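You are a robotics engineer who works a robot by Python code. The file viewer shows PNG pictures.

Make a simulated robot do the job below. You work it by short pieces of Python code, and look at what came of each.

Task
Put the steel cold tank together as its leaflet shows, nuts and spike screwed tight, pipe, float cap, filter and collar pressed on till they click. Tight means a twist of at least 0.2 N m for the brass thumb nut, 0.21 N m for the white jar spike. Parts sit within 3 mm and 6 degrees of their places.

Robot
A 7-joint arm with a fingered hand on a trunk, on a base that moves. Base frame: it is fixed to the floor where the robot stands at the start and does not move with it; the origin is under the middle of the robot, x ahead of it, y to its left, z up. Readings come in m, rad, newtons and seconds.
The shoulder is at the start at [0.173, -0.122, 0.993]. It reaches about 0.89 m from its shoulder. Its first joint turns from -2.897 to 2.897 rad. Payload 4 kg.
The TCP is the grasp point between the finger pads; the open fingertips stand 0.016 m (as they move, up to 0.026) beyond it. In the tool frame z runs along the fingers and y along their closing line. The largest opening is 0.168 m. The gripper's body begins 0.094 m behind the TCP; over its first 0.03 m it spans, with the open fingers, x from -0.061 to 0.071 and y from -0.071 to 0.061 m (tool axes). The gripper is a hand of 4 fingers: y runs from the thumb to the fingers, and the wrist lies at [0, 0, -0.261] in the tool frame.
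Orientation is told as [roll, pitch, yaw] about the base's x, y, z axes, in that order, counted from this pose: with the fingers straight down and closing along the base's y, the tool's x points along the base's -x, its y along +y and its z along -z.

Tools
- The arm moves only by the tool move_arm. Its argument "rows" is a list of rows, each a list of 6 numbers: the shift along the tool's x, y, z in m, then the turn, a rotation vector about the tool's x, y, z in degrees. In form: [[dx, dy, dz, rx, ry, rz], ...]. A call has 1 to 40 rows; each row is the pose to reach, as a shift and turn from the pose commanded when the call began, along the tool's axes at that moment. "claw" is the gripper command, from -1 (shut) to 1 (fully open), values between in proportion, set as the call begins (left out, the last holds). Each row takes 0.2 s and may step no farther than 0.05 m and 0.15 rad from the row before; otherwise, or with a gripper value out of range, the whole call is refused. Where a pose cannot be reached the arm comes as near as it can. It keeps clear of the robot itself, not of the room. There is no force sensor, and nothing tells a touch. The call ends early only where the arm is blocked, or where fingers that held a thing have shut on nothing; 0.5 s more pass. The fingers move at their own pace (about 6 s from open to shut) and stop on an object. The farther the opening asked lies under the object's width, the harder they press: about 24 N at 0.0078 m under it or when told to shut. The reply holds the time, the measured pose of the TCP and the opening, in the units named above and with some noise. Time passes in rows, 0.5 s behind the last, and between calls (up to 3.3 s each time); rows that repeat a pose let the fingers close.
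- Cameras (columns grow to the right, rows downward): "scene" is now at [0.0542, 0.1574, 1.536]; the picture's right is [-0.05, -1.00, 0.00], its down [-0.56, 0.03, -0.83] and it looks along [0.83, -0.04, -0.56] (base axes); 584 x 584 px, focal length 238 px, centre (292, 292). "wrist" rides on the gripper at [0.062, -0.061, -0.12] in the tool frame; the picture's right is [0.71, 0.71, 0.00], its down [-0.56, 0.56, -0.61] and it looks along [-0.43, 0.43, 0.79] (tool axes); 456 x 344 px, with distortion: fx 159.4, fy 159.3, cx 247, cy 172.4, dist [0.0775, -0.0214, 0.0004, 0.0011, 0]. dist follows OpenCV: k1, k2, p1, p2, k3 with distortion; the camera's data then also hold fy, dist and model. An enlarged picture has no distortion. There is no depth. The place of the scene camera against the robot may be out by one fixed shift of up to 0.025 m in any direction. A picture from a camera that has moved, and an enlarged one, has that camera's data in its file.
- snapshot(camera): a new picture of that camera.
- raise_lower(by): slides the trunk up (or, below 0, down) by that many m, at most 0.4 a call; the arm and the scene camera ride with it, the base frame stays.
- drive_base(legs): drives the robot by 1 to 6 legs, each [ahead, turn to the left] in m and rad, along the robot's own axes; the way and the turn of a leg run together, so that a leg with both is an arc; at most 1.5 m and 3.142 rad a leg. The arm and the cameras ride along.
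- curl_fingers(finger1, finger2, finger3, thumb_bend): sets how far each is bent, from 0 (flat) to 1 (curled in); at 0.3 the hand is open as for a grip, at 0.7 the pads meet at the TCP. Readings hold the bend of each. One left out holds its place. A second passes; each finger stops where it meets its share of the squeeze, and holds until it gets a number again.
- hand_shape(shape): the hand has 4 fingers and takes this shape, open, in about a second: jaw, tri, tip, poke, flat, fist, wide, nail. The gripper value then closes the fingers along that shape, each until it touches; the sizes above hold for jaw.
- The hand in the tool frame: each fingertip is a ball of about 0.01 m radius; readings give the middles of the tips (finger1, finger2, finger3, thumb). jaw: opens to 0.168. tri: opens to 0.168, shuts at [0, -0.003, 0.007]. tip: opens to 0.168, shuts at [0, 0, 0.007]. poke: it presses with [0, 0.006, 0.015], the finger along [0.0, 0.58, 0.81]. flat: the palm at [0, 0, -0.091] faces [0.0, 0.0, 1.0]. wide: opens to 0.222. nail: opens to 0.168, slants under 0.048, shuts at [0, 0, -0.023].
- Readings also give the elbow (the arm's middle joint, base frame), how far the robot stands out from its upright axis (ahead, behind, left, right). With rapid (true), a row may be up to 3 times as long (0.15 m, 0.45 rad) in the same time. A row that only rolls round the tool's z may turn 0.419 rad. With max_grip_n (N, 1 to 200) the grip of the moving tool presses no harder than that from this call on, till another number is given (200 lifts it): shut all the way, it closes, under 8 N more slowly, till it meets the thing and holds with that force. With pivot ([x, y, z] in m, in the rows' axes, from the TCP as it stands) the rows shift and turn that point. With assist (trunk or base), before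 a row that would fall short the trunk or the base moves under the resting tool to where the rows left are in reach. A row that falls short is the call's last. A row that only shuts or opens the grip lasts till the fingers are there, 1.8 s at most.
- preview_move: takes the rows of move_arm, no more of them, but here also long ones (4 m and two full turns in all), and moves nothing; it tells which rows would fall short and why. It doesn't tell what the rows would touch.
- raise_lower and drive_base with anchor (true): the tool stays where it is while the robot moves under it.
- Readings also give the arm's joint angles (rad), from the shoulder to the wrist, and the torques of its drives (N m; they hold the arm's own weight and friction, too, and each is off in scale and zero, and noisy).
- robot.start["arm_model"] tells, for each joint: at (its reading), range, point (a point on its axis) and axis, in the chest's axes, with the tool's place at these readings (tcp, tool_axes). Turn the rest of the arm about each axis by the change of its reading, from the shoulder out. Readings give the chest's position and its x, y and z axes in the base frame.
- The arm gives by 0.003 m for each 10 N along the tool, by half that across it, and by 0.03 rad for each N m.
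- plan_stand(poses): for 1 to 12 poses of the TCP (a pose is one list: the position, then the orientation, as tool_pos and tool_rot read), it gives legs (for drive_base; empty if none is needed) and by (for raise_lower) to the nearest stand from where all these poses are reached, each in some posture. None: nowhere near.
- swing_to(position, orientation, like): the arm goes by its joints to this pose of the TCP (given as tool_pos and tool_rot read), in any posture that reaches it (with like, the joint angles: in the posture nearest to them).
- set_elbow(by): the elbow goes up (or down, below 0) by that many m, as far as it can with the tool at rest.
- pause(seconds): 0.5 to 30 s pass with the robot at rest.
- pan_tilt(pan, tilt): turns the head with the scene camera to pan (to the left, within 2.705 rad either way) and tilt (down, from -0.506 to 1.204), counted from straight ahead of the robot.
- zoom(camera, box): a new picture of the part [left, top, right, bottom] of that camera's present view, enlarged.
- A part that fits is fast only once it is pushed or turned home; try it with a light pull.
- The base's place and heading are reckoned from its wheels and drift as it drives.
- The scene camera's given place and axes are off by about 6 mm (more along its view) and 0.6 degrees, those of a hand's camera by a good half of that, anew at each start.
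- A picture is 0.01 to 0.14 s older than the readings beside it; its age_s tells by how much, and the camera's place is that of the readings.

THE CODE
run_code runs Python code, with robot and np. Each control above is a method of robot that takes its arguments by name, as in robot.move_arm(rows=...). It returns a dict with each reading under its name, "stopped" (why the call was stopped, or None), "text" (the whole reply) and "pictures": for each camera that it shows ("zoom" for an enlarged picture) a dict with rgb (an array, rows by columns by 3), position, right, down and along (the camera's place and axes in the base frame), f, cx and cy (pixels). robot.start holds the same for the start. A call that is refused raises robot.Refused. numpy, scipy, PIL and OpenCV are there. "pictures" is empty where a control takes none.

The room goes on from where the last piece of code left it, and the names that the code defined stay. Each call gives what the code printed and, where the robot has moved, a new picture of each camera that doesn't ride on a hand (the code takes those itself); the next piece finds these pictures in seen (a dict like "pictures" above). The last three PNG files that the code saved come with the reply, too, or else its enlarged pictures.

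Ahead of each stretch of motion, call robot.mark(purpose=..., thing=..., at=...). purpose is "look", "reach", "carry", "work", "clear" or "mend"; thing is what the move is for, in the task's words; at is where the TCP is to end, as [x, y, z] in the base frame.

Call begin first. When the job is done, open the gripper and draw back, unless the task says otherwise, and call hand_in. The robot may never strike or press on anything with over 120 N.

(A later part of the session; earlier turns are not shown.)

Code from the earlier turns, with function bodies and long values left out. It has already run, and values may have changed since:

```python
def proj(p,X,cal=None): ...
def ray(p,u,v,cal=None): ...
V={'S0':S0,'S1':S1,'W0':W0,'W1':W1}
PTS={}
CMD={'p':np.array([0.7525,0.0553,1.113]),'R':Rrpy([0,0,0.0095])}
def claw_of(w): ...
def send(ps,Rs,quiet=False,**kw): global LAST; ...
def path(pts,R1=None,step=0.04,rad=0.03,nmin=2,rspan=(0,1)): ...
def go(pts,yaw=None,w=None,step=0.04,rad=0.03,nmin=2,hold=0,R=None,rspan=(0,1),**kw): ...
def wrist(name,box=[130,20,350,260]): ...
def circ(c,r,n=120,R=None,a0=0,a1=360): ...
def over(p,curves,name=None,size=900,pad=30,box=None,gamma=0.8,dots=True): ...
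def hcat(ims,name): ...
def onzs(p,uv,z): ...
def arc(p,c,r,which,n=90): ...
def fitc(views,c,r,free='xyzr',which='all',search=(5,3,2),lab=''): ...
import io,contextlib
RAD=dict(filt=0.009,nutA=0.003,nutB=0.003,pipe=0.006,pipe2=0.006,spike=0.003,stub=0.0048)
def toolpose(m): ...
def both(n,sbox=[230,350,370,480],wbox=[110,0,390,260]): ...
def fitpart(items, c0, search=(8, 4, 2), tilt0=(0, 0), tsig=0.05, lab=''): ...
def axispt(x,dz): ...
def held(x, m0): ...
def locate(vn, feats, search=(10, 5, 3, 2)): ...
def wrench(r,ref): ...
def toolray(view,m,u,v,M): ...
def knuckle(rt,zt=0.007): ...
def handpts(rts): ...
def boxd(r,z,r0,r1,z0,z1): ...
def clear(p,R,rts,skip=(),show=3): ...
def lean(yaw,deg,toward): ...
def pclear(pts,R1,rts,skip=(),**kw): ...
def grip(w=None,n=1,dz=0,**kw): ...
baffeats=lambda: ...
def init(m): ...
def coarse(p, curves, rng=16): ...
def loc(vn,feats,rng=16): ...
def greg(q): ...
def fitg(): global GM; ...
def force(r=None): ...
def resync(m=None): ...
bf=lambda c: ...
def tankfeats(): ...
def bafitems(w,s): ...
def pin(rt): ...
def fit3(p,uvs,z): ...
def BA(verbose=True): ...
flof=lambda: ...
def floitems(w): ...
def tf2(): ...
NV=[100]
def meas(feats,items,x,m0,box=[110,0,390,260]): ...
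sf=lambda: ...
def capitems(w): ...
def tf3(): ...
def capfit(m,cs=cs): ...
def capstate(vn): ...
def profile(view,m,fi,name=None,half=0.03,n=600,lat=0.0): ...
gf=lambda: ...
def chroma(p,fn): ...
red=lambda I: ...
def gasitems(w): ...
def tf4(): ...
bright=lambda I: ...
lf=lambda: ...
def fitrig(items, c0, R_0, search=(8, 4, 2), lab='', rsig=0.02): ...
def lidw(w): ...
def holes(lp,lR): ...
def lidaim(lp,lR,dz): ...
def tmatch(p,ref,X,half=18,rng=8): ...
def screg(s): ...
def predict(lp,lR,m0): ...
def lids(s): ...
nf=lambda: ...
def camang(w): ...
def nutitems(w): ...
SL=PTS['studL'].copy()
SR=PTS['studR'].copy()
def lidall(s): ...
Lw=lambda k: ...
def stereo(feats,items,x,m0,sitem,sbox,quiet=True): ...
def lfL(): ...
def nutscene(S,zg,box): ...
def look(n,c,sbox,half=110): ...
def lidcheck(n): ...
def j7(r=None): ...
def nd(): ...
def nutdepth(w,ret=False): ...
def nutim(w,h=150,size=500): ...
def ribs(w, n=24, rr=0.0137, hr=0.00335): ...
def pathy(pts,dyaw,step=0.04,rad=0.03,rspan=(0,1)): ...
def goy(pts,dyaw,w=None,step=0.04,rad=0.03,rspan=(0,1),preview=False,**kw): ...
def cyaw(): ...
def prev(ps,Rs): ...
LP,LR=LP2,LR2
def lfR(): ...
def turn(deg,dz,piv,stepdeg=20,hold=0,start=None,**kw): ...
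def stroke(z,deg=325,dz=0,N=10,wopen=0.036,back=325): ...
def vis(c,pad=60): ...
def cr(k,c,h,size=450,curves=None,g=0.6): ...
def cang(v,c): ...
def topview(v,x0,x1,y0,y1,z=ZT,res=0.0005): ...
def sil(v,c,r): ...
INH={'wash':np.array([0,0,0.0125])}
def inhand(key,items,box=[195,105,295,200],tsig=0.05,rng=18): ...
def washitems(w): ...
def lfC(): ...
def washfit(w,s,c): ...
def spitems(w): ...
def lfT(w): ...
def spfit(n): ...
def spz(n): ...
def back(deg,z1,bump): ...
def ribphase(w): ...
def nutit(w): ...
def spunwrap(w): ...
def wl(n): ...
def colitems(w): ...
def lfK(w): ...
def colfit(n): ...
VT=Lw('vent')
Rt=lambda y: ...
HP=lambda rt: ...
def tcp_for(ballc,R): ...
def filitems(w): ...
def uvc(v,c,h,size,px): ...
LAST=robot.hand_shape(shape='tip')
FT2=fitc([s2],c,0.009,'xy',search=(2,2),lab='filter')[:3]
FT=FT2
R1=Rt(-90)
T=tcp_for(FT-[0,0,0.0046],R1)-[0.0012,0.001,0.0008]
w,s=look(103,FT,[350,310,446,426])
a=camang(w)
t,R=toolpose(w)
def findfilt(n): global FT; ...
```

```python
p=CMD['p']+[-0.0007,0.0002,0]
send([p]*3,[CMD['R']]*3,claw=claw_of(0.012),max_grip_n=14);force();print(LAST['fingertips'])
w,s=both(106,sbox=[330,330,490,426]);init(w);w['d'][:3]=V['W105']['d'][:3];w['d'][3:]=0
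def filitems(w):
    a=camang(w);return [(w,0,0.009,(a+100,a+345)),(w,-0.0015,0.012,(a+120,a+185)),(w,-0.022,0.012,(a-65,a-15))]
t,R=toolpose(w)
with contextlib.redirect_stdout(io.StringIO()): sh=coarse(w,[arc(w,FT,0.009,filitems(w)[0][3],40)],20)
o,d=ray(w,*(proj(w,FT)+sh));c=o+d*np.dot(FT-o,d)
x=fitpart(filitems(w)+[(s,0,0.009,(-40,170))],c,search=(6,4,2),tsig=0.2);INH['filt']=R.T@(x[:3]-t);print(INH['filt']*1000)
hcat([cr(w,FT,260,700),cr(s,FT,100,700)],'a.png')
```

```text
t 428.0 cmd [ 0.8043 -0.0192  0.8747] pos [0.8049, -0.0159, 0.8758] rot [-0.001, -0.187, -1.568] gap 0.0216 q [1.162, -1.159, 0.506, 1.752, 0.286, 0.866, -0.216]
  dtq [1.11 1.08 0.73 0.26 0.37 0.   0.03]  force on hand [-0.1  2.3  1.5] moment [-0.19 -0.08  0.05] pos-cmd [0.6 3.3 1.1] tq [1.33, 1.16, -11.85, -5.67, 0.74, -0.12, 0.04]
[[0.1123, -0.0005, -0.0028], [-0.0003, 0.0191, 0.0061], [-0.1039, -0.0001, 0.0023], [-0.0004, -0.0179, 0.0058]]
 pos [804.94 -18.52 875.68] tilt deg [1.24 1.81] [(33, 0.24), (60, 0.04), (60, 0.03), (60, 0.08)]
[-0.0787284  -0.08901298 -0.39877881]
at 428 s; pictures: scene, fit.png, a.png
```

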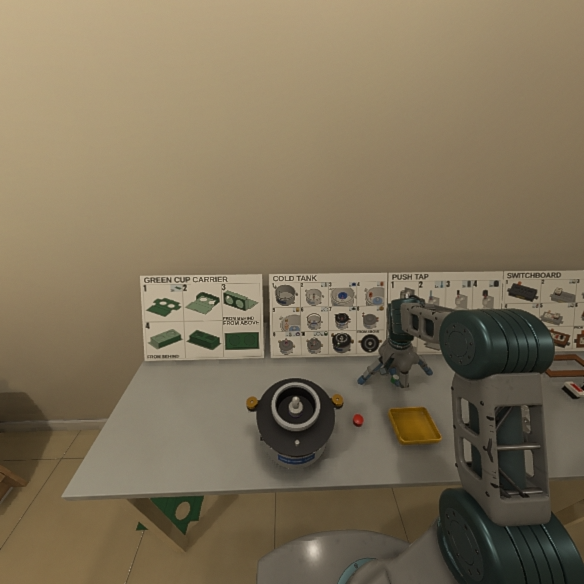

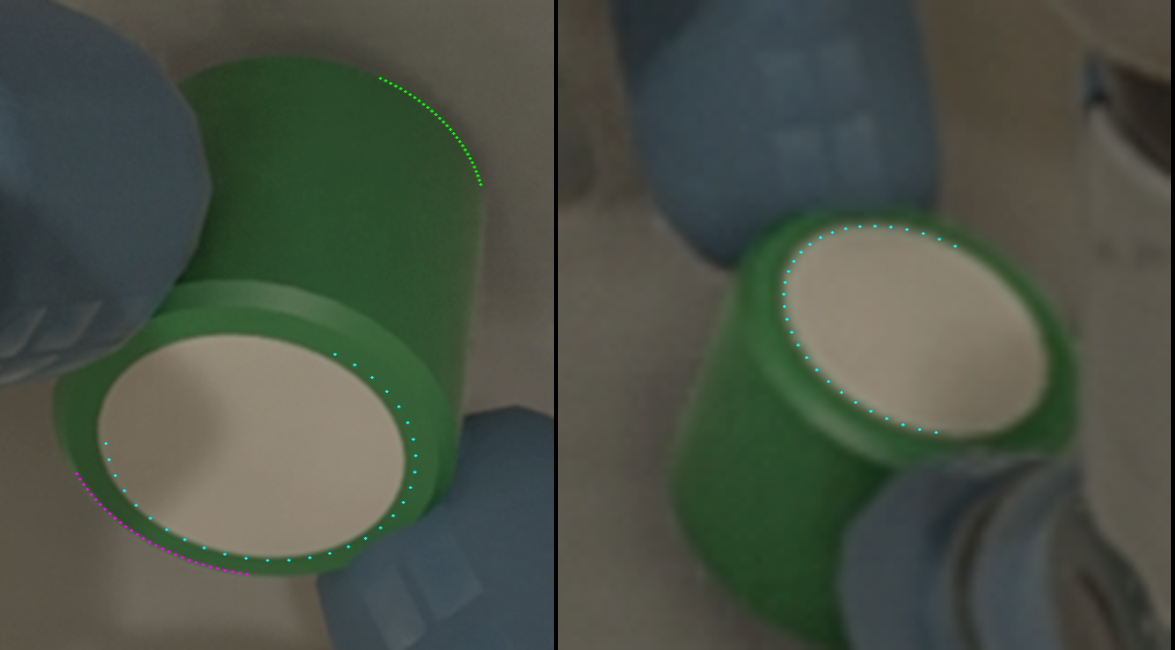

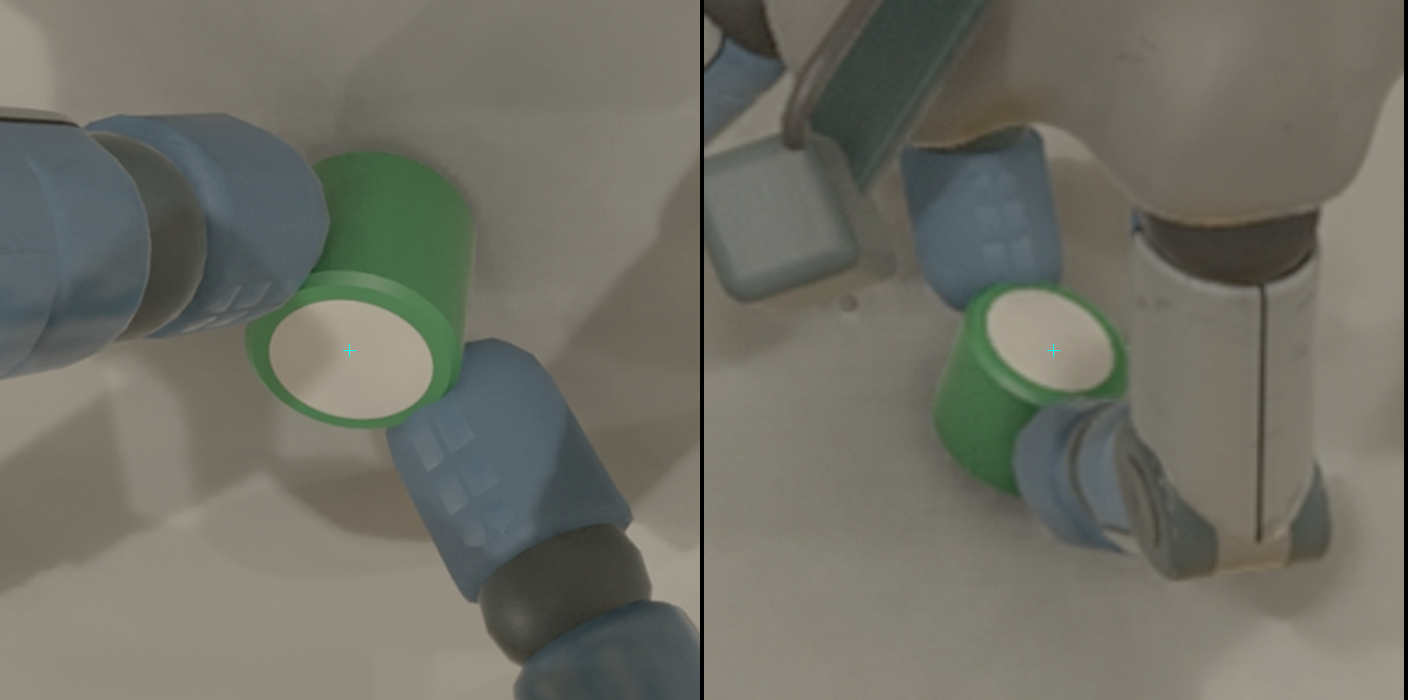

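```python
R2=Rt(16);T=np.r_[VT[:2],1.008]-R2@INH['filt']-[0.0008,0.0012,0.0008]
pts=[np.r_[CMD['p'][:2],0.98],[0.70,0.12,1.06],np.r_[T[:2],1.06],T]
pclear(pts,R2,[(0.097,0.005),(0.0185,0.006)]*2,rspan=(0.15,0.85),rad=0.025)
ps,Rs=path(pts,R2,0.04,0.025,2,(0.15,0.85));prev(ps,Rs)
print([list(clear(p,R,[(0.097,0.005),(0.0185,0.006)]*2,show=1).items())[0] for p,R in zip(ps,Rs)])
```

```text
min clearance (('collar', 4.2), 39) of 40
21 every row is in reach
fingertips at the last pose, as now bent (base frame): [[0.471, 0.287, 0.989], [0.573, 0.336, 1.002], [0.675, 0.346, 1.025], [0.583, 0.301, 1.002]]
[('leaflet', 68.5), ('leaflet', 77.8), ('leaflet', 93.3), ('leaflet', 109.0), ('leaflet', 131.4), ('lugR', 108.8), ('nutR', 80.1), ('nutR', 57.1), ('nutR', 47.3), ('nutR', 52.9), ('nutR', 65.1), ('nutR', 70.9), ('nutR', 64.7), ('collar', 54.7), ('collar', 44.8), ('collar', 43.1), ('collar', 43.2), ('collar', 41.7), ('collar', 17.9), ('collar', 5.2), ('collar', 4.2)]
at 428 s; pictures: scene
```

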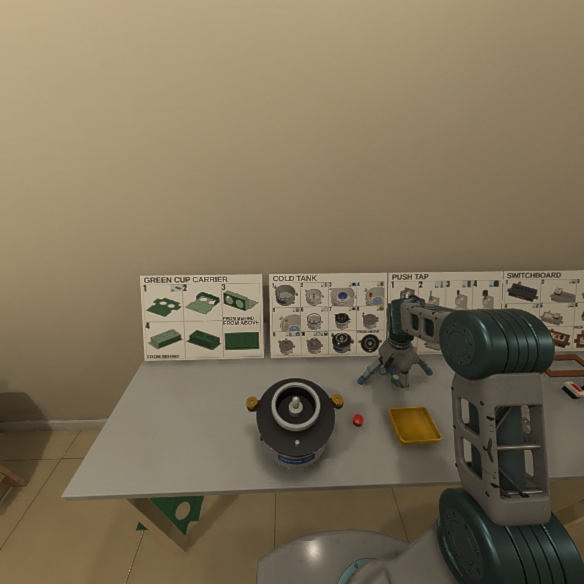

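```python
robot.mark(purpose="carry",thing="green filter",at=[float(VT[0]),float(VT[1]),0.99])
send(ps,Rs);force();print(LAST['fingertips'])
w,s=both(107,sbox=[220,350,370,500]);screg(s);init(w);print(toolpose(w)[0])
t,R=toolpose(w);c=t+R@INH['filt'];CT=np.array([0.65126,0.31673,1.00288])
cv=[circ(CT,0.056,72),circ(VT,0.004,20),circ(LP,RAD['plate'],72),circ(SR,0.002,20),circ(SL,0.002,20),circ(c,0.009,30)]
hcat([over(w,cv,None,900,box=[0,0,w['rgb'].shape[1],w['rgb'].shape[0]],gamma=0.6),cr(s,VT+[0.02,0,0.02],230,700,curves=cv)],'a.png')
```

```text
t 432.7 cmd [0.5771 0.3161 1.0068] pos [0.5766, 0.3179, 1.0078] rot [0.004, -0.189, 0.274] gap 0.0208 q [0.813, -2.143, -0.293, 2.241, 0.351, 1.075, -0.822]
  dtq [ 0.01  0.64  0.45 -0.12 -0.11 -0.13  0.  ]  force on hand [-1.2 -0.9  1.2] moment [ 0.01 -0.33 -0.01] pos-cmd [-0.5  1.8  1. ] tq [0.23, 0.72, -4.04, -6.93, 0.11, -0.38, 0.01]
[[0.1096, 0.0002, -0.0007], [-0.0003, 0.0191, 0.0061], [-0.0967, 0.0, 0.0053], [-0.0004, -0.0179, 0.0058]]
scene shift [[-0.05, -0.06], [-0.04, -0.1]]
[0.5778395  0.31712712 1.00790175]
at 433 s; pictures: scene, a.png
```

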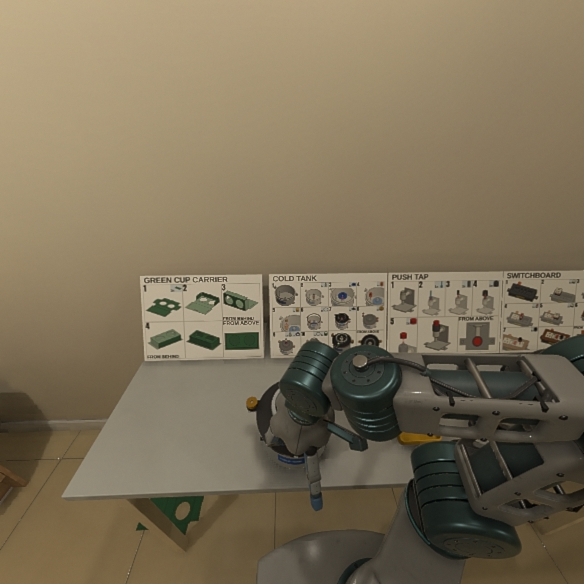

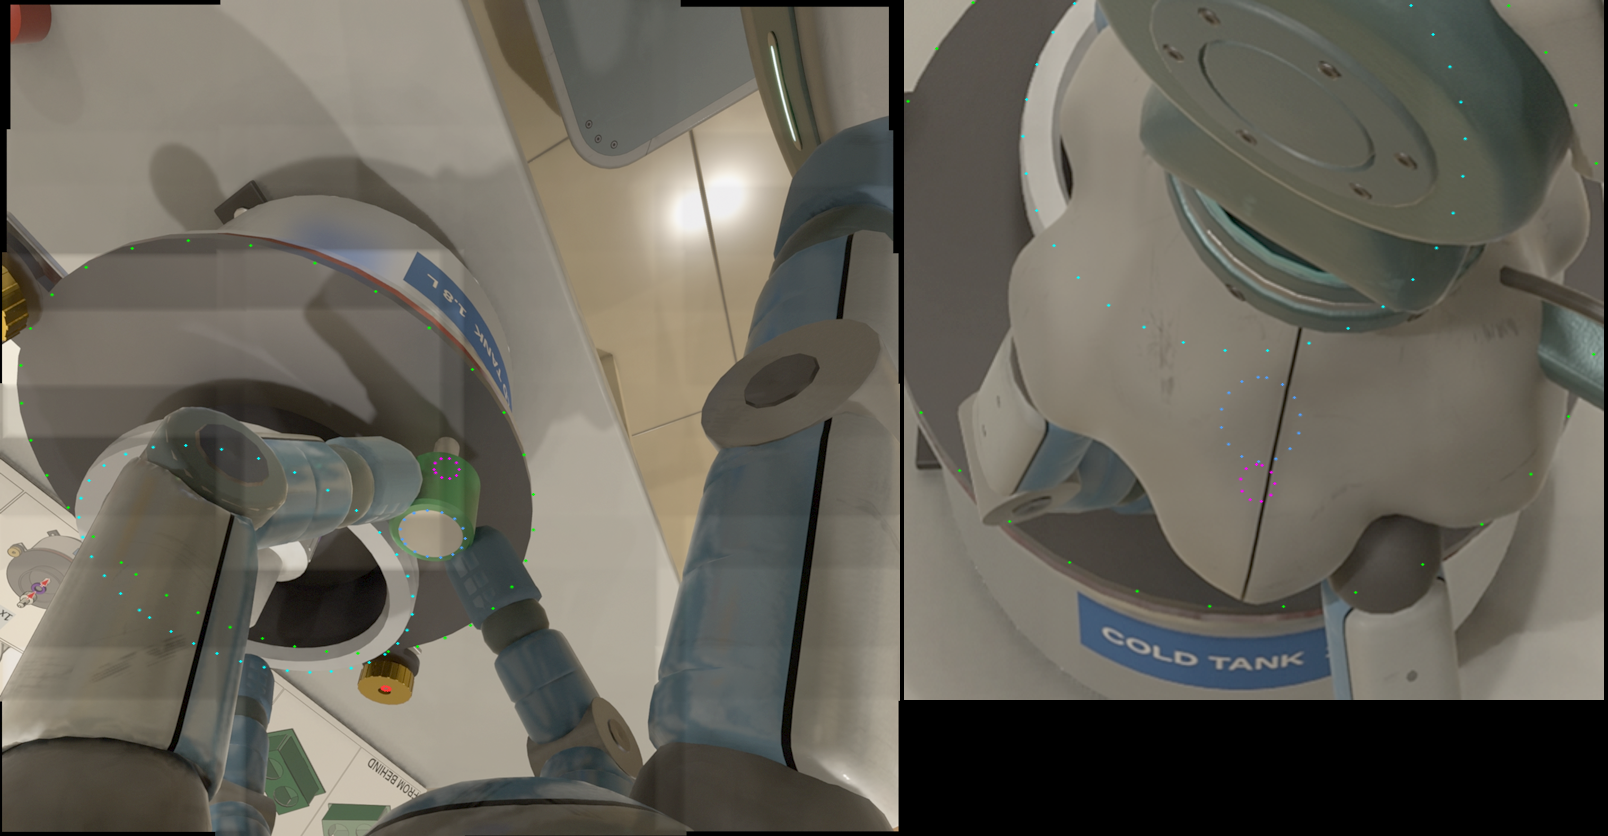

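```python
def lfV(w):
    a=camang(w)
    return [(CT-[0,0,0.005],0.0469,(75,150)),(CT,0.056,(70,150)),(LP,RAD['plate'],(150,188)),(LP,RAD['plate'],(292,325)),(LP,RAD['plate'],(245,268)),(np.r_[SL[:2],0.9813],0.0032,'all')]
def filitems(w):
    a=camang(w);return [(w,0,0.009,'all'),(w,-0.0015,0.012,(a+100,a+150)),(w,-0.022,0.012,(a-70,a+10))]
def filfit(n,ventbase=False):
    w=V['W%d'%n];init(w);a=cang(w,VT);f=lfV(w)+([(np.r_[VT[:2],LP[2]],0.0045,(a-60,a+60))] if ventbase else [])
    with contextlib.redirect_stdout(io.StringIO()): loc('W%d'%n,f)
    locate('W%d'%n,f,search=(14,8,4,2));t,R=toolpose(w);c=t+R@INH['filt']
    with contextlib.redirect_stdout(io.StringIO()):
        sh=coarse(w,[circ(c,0.009,40)],20);o,d=ray(w,*(proj(w,c)+sh));c=o+d*np.dot(c-o,d)
        x=fitpart(filitems(w)[:1],c,search=(5,3,2),tsig=1)
    print('disc only',(x[:3]*1000).round(2),np.degrees(x[3:]).round(2))
    x=fitpart(filitems(w),x[:3],search=(5,3,2),tilt0=x[3:],tsig=1)
    INH['filt']=R.T@(x[:3]-t);print('bottom offset',((axispt(x,-0.022)-VT)*1000).round(2),'in hand',(INH['filt']*1000).round(2))
    hcat([over(w,[arc(w,*q,40) for q in f]+[circ(np.r_[VT[:2],LP[2]],0.0045,30)],None,1100,gamma=0.6)],'a.png');return x
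x=filfit(107)
```

```text
W107 d [ 1.11  2.68  1.63 -3.02  9.42 -5.54] [(51, 0.08), (52, 0.09), (43, 0.27), (60, 0.05), (28, 0.06), (52, 0.03)]
disc only [ 579.28  319.1  1007.77] [0.44 0.23]
 pos [ 578.86  318.54 1008.54] tilt deg [0.38 0.5 ] [(60, 0.04), (60, 0.07), (60, 0.05)]
bottom offset [0.83 1.15 8.55] in hand [-0.61 -0.4  -0.01]
at 433 s; pictures: fit.png, a.png
```

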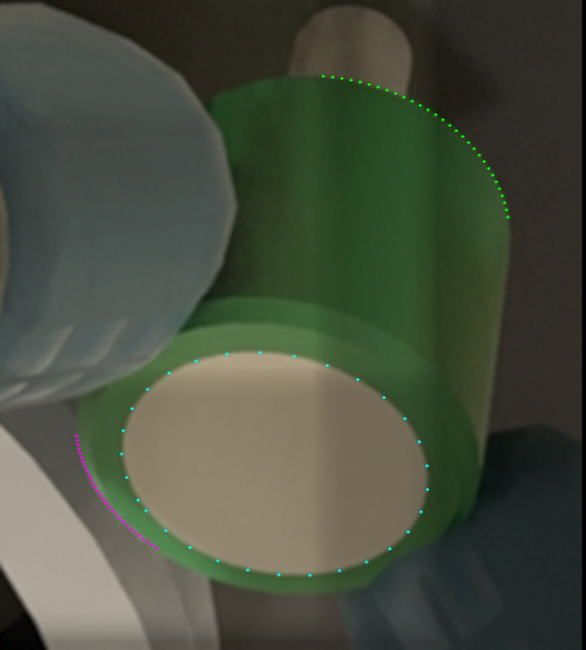

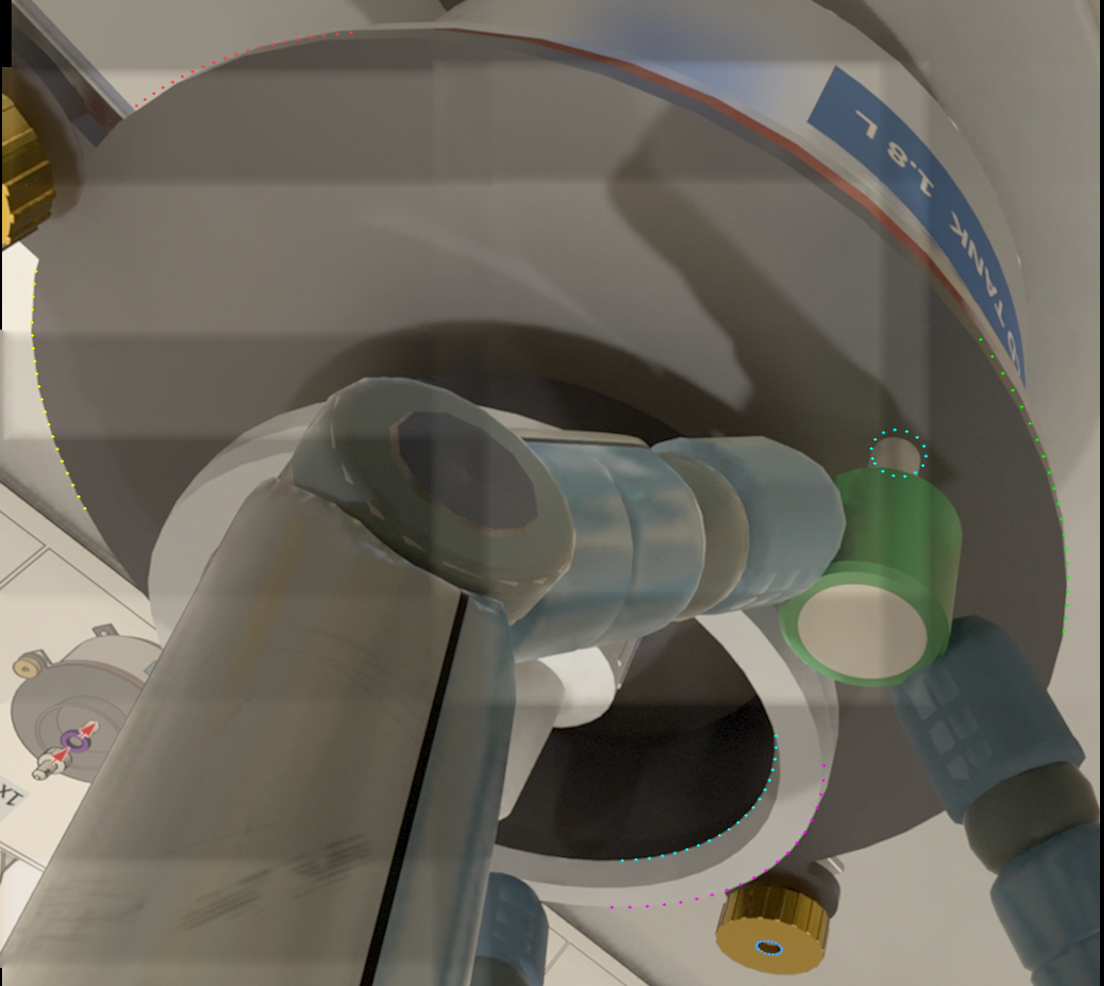

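```python
def lfV(w):
    return [(CT-[0,0,0.005],0.0469,(75,150)),(CT,0.056,(75,150)),(LP,RAD['plate'],(150,178)),(LP,RAD['plate'],(292,325)),(LP,RAD['plate'],(95,112)),(np.r_[SL[:2],0.9813],0.0032,'all')]
x=filfit(107)
vt=fitc([V['W68'],V['S63'],V['W123']],VT,0.003,'xyzr',search=(4,2,2),lab='vent top')
vb=fitc([V['W107']],np.r_[vt[:2],LP[2]],0.004,'xyr','near',search=(4,2),lab='vent base 107')
vb2=fitc([V['W68'],V['S63']],np.r_[vt[:2],LP[2]],0.004,'xyr','near',search=(4,2),lab='vent base 68/63')
cv=[circ(vt[:3],vt[3],30),circ(vb[:3],vb[3],30),circ(vb2[:3],vb2[3],30)]
hcat([cr('W68',VT,90,500,curves=cv),cr('S63',VT,35,500,curves=cv),cr('W107',VT,90,500,curves=cv)],'b.png')
print('bottom',axispt(x,-0.022))
```

```text
W107 d [ 0.86  2.8   1.34 -2.81  6.31 -7.05] [(60, 0.07), (56, 0.1), (46, 0.19), (60, 0.04), (60, 0.08), (52, 0.04)]
disc only [ 579.02  319.21 1007.5 ] [0.26 0.21]
 pos [ 578.59  318.66 1008.26] tilt deg [0.2  0.49] [(60, 0.05), (60, 0.07), (60, 0.05)]
bottom offset [0.64 1.27 8.26] in hand [-0.61 -0.41 -0.01]
vent top [578.01 317.2  977.79   4.03] mad 0.11 [45, 90, 60]
vent base 107 [578.57 317.83 967.51   4.06] mad 0.02 [90]
vent base 68/63 [578.13 317.28 967.51   3.92] mad 0.07 [77, 82]
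bottom [0.57851738 0.31846687 0.98626143]
at 433 s; pictures: fit.png, a.png, b.png
```

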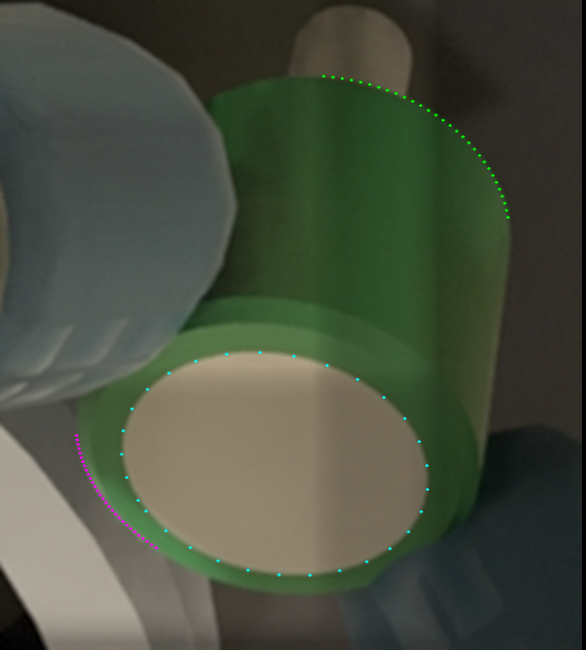

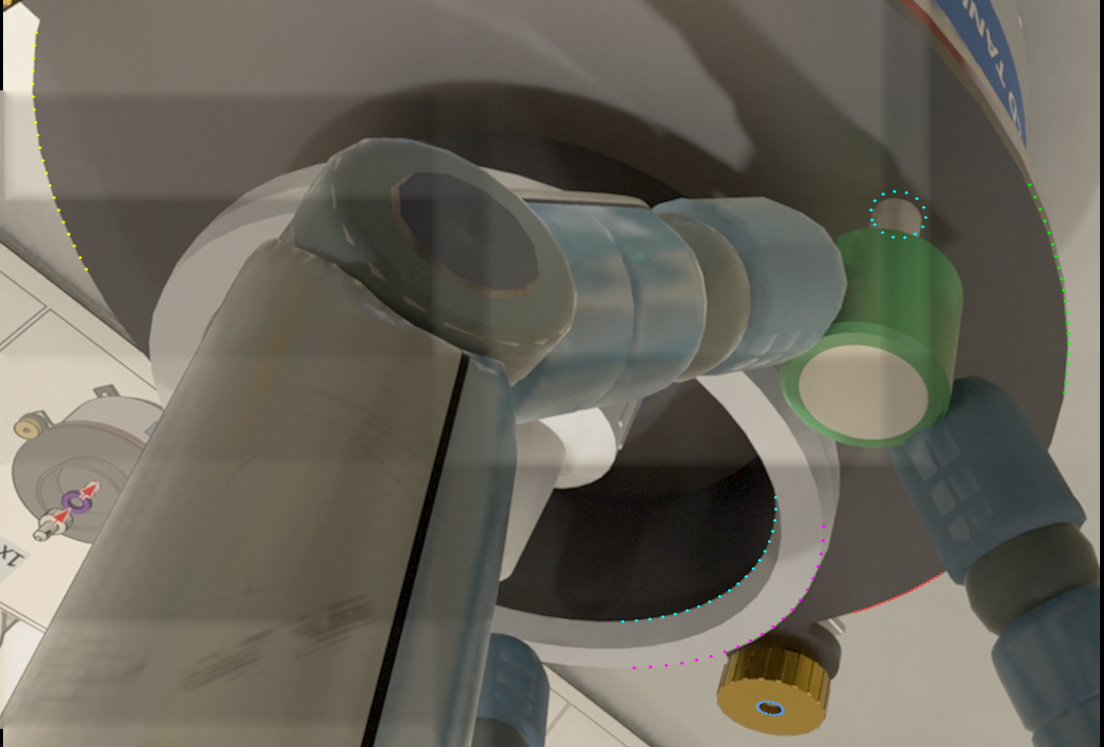

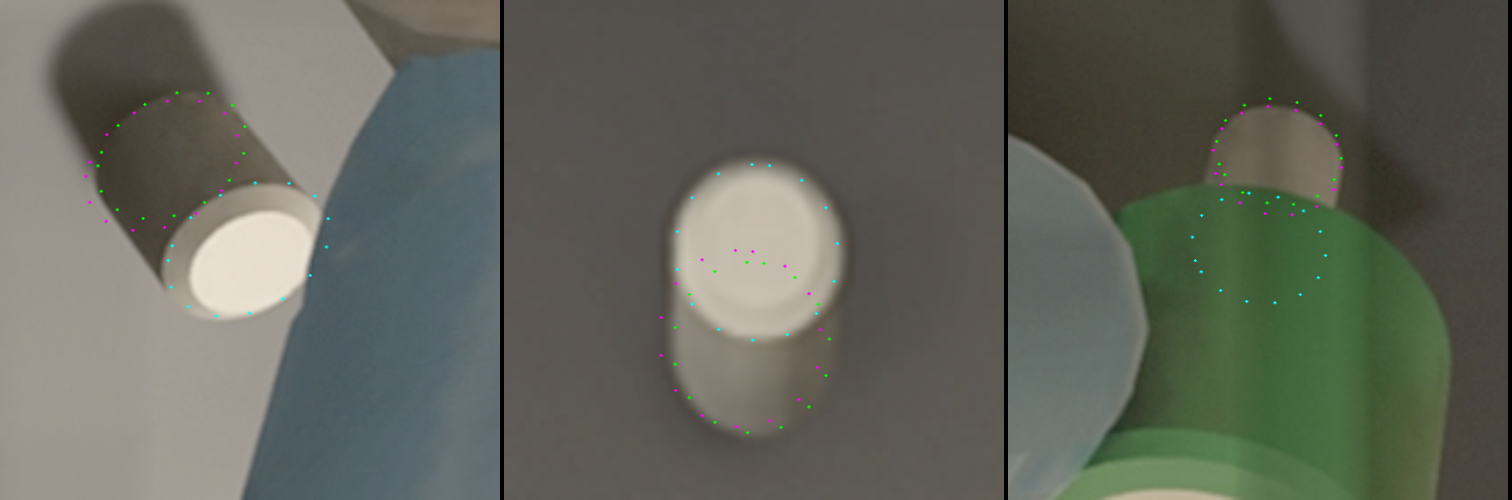

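```python
VT=np.array([0.57855,0.3178,0.979])
go(CMD['p']+[-0.0001,-0.0007,-0.006],step=0.004);force();print()
w=wrist('W108',[110,0,390,260]);x=filfit(108)
```

```text
t 433.4 cmd [0.577  0.3154 1.0008] pos [0.5776, 0.3173, 1.002] rot [0.004, -0.189, 0.274] gap 0.0208 q [0.815, -2.14, -0.288, 2.257, 0.335, 1.054, -0.812]
  dtq [ 0.14  0.36  0.12 -0.01 -0.14 -0.06 -0.01]  force on hand [-0.4 -0.2  0.7] moment [-0.12 -0.22 -0.04] pos-cmd [0.6 1.9 1.2] tq [0.36, 0.44, -4.41, -6.79, 0.08, -0.31, 0.0]

W108 d [ 1.39  2.9   1.46 -3.15  7.44 -8.09] [(59, 0.06), (58, 0.09), (46, 0.17), (60, 0.05), (60, 0.08), (55, 0.04)]
disc only [ 579.45  318.6  1001.62] [0.33 0.22]
 pos [ 578.97  318.   1002.47] tilt deg [0.21 0.45] [(60, 0.07), (60, 0.04), (59, 0.04)]
bottom offset [0.34 0.03 1.47] in hand [-0.56 -0.44 -0.11]
at 433 s; pictures: scene, fit.png, a.png
```

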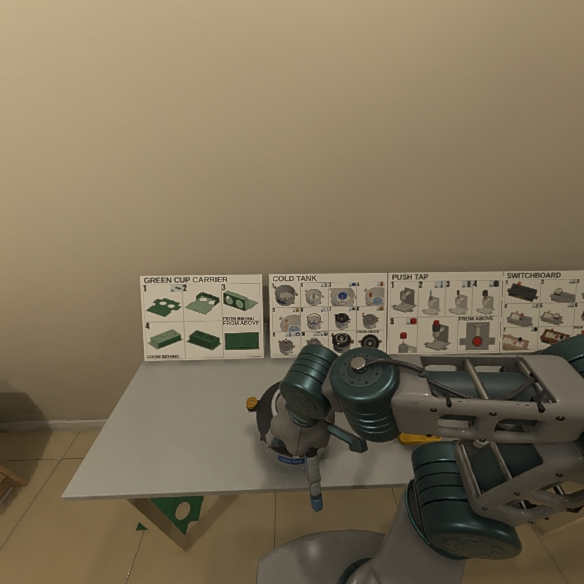

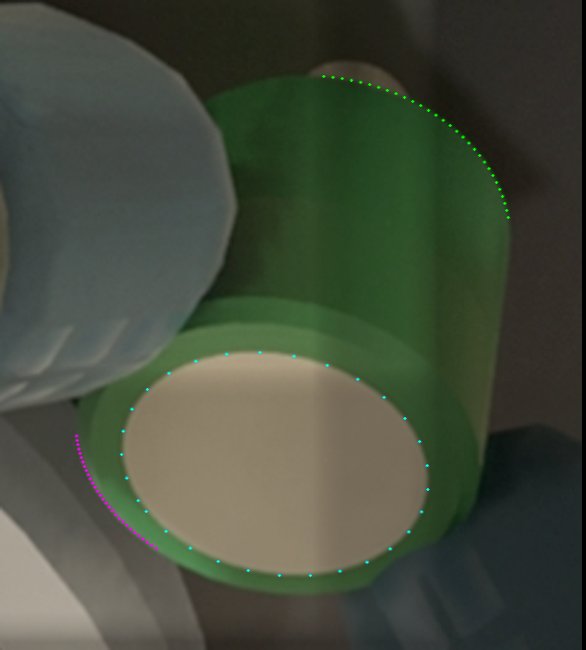

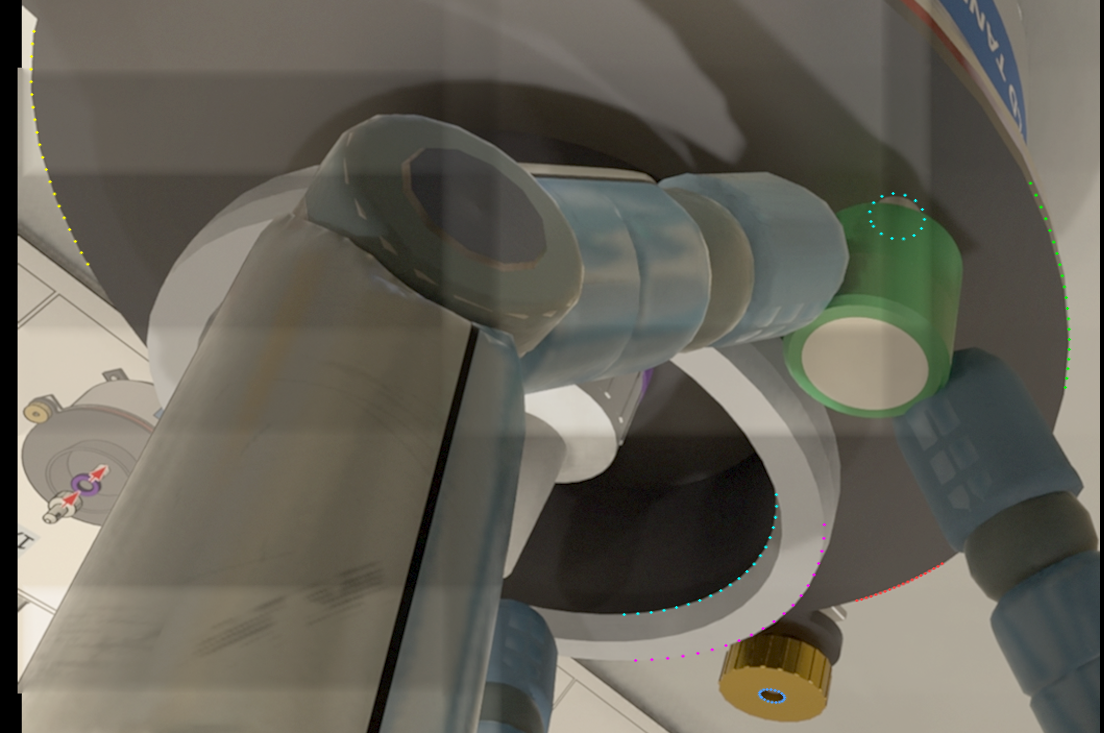

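```python
p0=CMD['p'].copy()
send([p0+[-0.00035,-0.0002,z] for z in(-0.001,-0.0035,-0.006)],[CMD['R']]*3);F=force();print()
if F[2]<2.5:
    go(CMD['p']+[0,0,-0.005],step=0.003);F=force();print()
print(LAST['fingertips'])
NV[0]=200;w=wrist('W200',[110,0,390,260]);x=filfit(200)
```

```text
t 434.3 cmd [0.5766 0.3152 0.9948] pos [0.5766, 0.3181, 0.9962] rot [0.002, -0.187, 0.275] gap 0.0208 q [0.817, -2.14, -0.283, 2.274, 0.323, 1.031, -0.799]
  dtq [ 0.17  0.28  0.01 -0.34 -0.25 -0.39  0.01]  force on hand [-0.6 -1.1  1.1] moment [-0.26 -0.24 -0.05] pos-cmd [-0.   2.9  1.4] tq [0.39, 0.36, -4.55, -7.09, -0.02, -0.64, 0.02]

t 435.0 cmd [0.5766 0.3152 0.9898] pos [0.5752, 0.3166, 0.9913] rot [0.001, -0.189, 0.274] gap 0.0208 q [0.817, -2.138, -0.278, 2.285, 0.312, 1.016, -0.791]
  dtq [-1.06 -0.21  0.42 -0.18 -0.28 -0.42  0.01]  force on hand [-0. -3.  2.] moment [0.19 0.   0.05] pos-cmd [-1.4  1.4  1.5] tq [-0.84, -0.13, -4.17, -6.91, -0.05, -0.67, 0.02]

[[0.1096, 0.0002, -0.0007], [-0.0003, 0.0191, 0.0061], [-0.0967, 0.0, 0.0053], [-0.0004, -0.0179, 0.0058]]
W200 d [ 1.13  3.28  1.44 -3.6   4.83 -7.7 ] [(59, 0.05), (58, 0.1), (25, 0.19), (16, 0.07), (60, 0.05), (53, 0.04)]
disc only [578.85 318.63 990.92] [0.5  0.76]
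 pos [578.47 318.16 991.58] tilt deg [0.45 0.97] [(60, 0.05), (60, 0.08), (60, 0.01)]
bottom offset [-0.25 -0.02 -9.42] in hand [-0.68 -0.49 -0.22]
at 435 s; pictures: scene, fit.png, a.png
```

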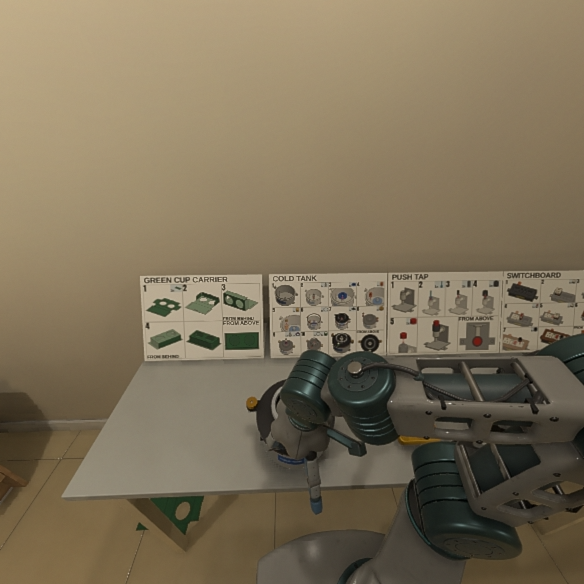

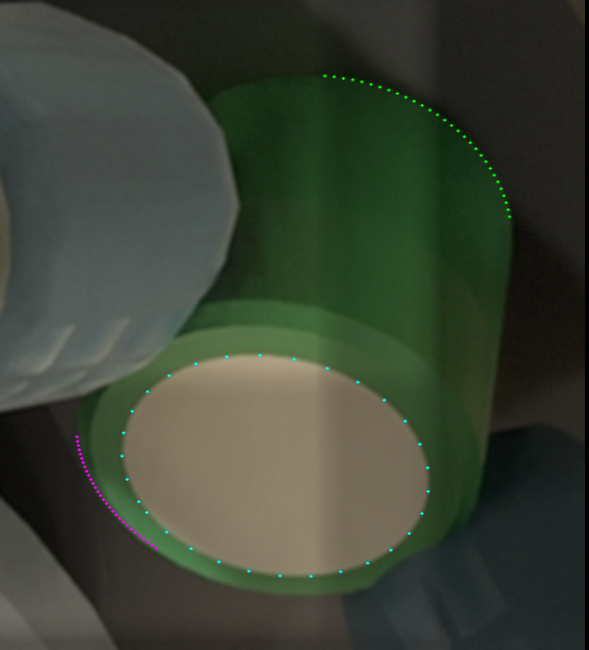

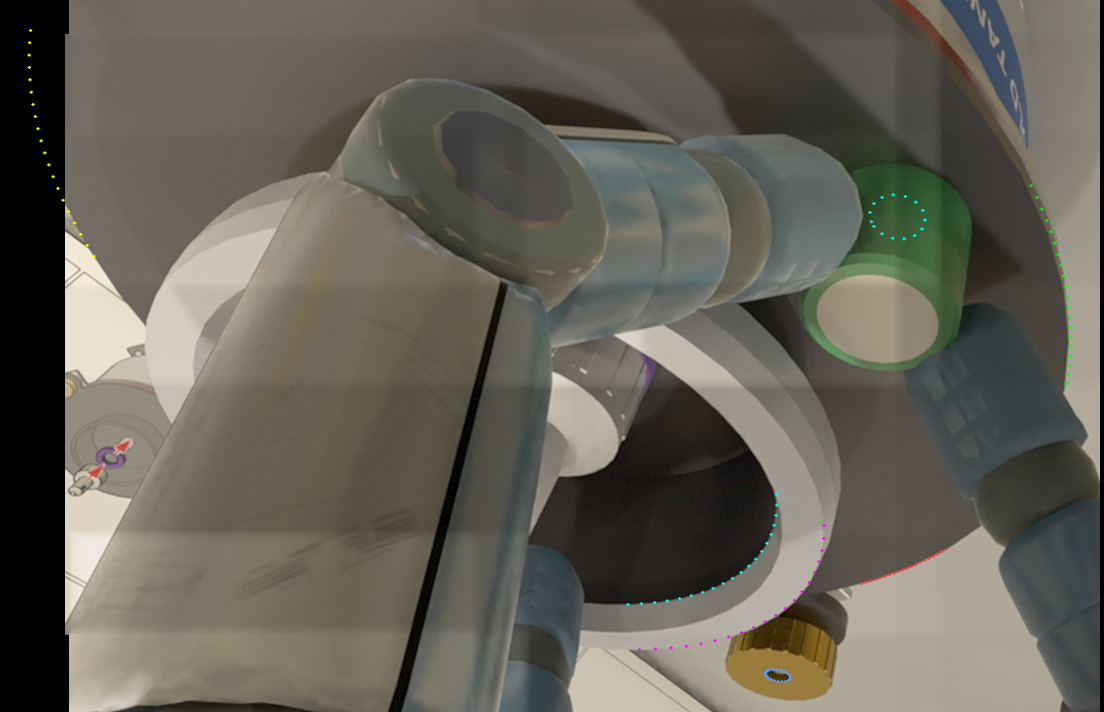

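```python
robot.mark(purpose="work",thing="green filter",at=[float(VT[0]),float(VT[1]),0.988])
def ff():
    NV[0]+=1;w=wrist('W%d'%NV[0],[80,20,330,260]);return filfit(NV[0])
go(CMD['p']+[0,-0.0003,-0.003],step=0.002,claw=-1,max_grip_n=200);F=force();print(LAST['fingertips']);x=ff()
go(CMD['p']+[0,0,-0.0055],step=0.002);F=force();print(LAST['fingertips']);x=ff()
```

```text
t 435.5 cmd [0.5766 0.3149 0.9868] pos [0.5753, 0.3173, 0.99] rot [0.003, -0.191, 0.272] gap 0.0211 q [0.817, -2.136, -0.276, 2.29, 0.311, 1.009, -0.789]
  dtq [-0.68  0.37  1.7   0.66 -0.45 -0.9  -0.05]  force on hand [-2.5 -4.1  8. ] moment [-0.08 -0.26 -0.07] pos-cmd [-1.3  2.4  3.2] tq [-0.46, 0.45, -2.9, -6.05, -0.21, -1.15, -0.04]
[[0.1096, 0.0002, -0.0007], [0.0002, 0.0178, 0.0049], [-0.0972, 0.0004, 0.0047], [-0.0004, -0.0179, 0.0058]]
W201 d [ 0.72  2.98  3.38 -3.05  6.41 -9.12] [(57, 0.05), (57, 0.13), (40, 0.14), (59, 0.06), (60, 0.08), (58, 0.01)]
disc only [578.49 317.76 990.32] [0.   0.11]
 pos [578.02 317.2  991.07] tilt deg [0.23 0.42] [(60, 0.04), (56, 0.12), (60, 0.01)]
bottom offset [-0.62 -0.76 -9.93] in hand [-0.65 -0.82 -0.79]
t 436.9 cmd [0.5766 0.3149 0.9813] pos [0.5756, 0.3166, 0.9881] rot [0.003, -0.196, 0.276] gap 0.0231 q [0.815, -2.142, -0.276, 2.297, 0.316, 1.0, -0.787]
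  dtq [-1.38 -0.92  3.91  4.75 -1.16 -0.11 -0.05]  force on hand [ 1.7 -3.1 18.5] moment [-0.18  0.22 -0.07] pos-cmd [-1.   1.7  6.8] tq [-1.16, -0.84, -0.68, -1.95, -0.91, -0.36, -0.04]
[[0.1096, 0.0002, -0.0007], [0.0002, 0.0178, 0.0049], [-0.0972, 0.0004, 0.0047], [-0.0001, -0.0177, 0.0042]]
W202 d [ 0.59  3.12  7.6  -1.05  1.05 -6.31] [(57, 0.06), (57, 0.13), (40, 0.16), (59, 0.06), (60, 0.08), (60, 0.06)]
disc only [578.42 317.69 990.34] [-0.17  0.25]
 pos [577.94 317.11 991.11] tilt deg [0.08 0.43] [(60, 0.05), (55, 0.11), (60, 0.01)]
bottom offset [-0.64 -0.85 -9.89] in hand [-0.88 -1.06 -2.08]
at 437 s; pictures: scene, fit.png, a.png
```

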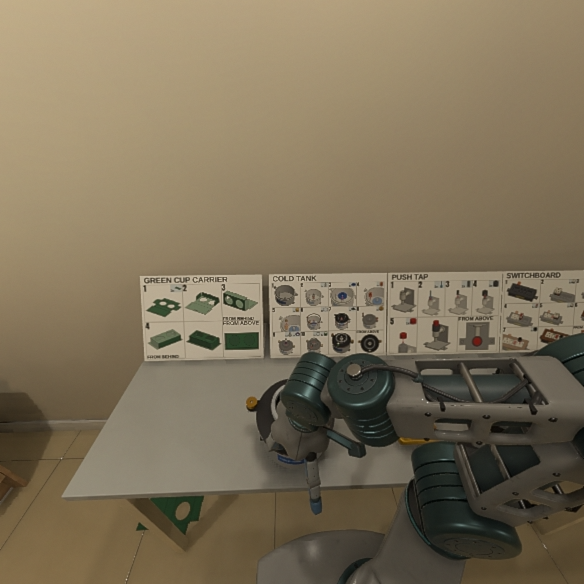

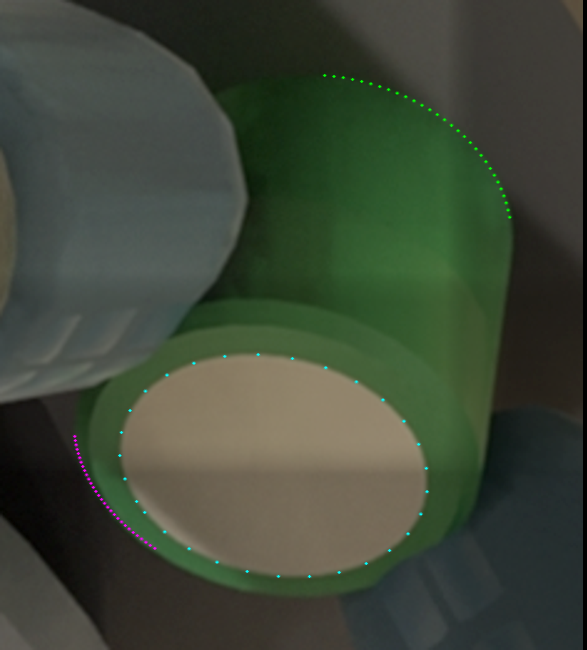

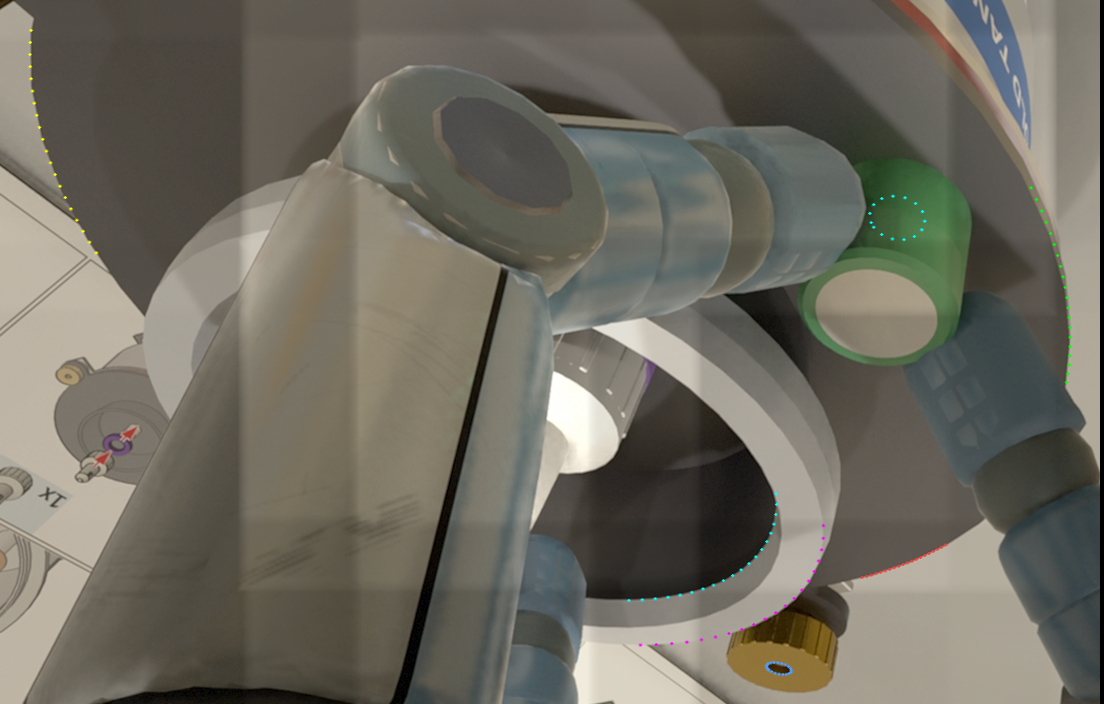

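```python
go(np.r_[CMD['p'][:2]+[0,-0.0003],0.9888],step=0.004);F=force();print();x=ff()
k=0
while F[2]>-2.0 and k<3 and x[2]<0.9916:
    go(CMD['p']+[0,0,min(0.001,max(0.0004,(F[2]+2.6)/3300))],nmin=1);F=force();print();x=ff();k+=1
```

```text
t 437.5 cmd [0.5766 0.3146 0.9888] pos [0.5763, 0.3165, 0.9887] rot [-0.003, -0.19, 0.281] gap 0.0228 q [0.812, -2.14, -0.279, 2.292, 0.319, 1.014, -0.794]
  dtq [-0.59  0.38 -0.03 -0.63 -0.23 -0.22 -0.03]  force on hand [-0.5 -1.7 -0.3] moment [ 0.1  -0.27 -0.02] pos-cmd [-0.3  1.9 -0.1] tq [-0.37, 0.46, -4.59, -7.33, 0.01, -0.46, -0.02]

W203 d [ 0.61  3.34  1.37 -7.61  4.25 -2.62] [(56, 0.06), (57, 0.13), (40, 0.14), (59, 0.06), (60, 0.07), (60, 0.01)]
disc only [578.44 317.76 990.36] [-0.11  0.12]
 pos [577.93 317.15 991.18] tilt deg [0.11 0.42] [(60, 0.04), (54, 0.08), (60, 0.01)]
bottom offset [-0.66 -0.81 -9.81] in hand [-0.66 -0.94 -0.9 ]
t 437.8 cmd [0.5766 0.3146 0.9895] pos [0.5763, 0.3165, 0.9889] rot [-0.003, -0.19, 0.281] gap 0.023 q [0.812, -2.14, -0.279, 2.292, 0.319, 1.014, -0.794]
  dtq [-0.13  0.18 -0.75 -1.3   0.03  0.02 -0.07]  force on hand [-0.2 -0.2 -4.2] moment [ 0.16 -0.16 -0.04] pos-cmd [-0.3  1.9 -0.6] tq [0.09, 0.26, -5.31, -8.0, 0.27, -0.22, -0.06]

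W204 d [ 0.64  3.3   0.7  -7.4   4.79 -2.41] [(56, 0.06), (57, 0.13), (42, 0.16), (59, 0.05), (60, 0.07), (60, 0.02)]
disc only [578.49 317.77 990.34] [-0.15  0.16]
 pos [577.96 317.12 991.21] tilt deg [0.11 0.41] [(60, 0.04), (54, 0.11), (60, 0.0)]
bottom offset [-0.64 -0.83 -9.79] in hand [-0.65 -0.94 -0.9 ]
at 438 s; pictures: scene, fit.png, a.png
```

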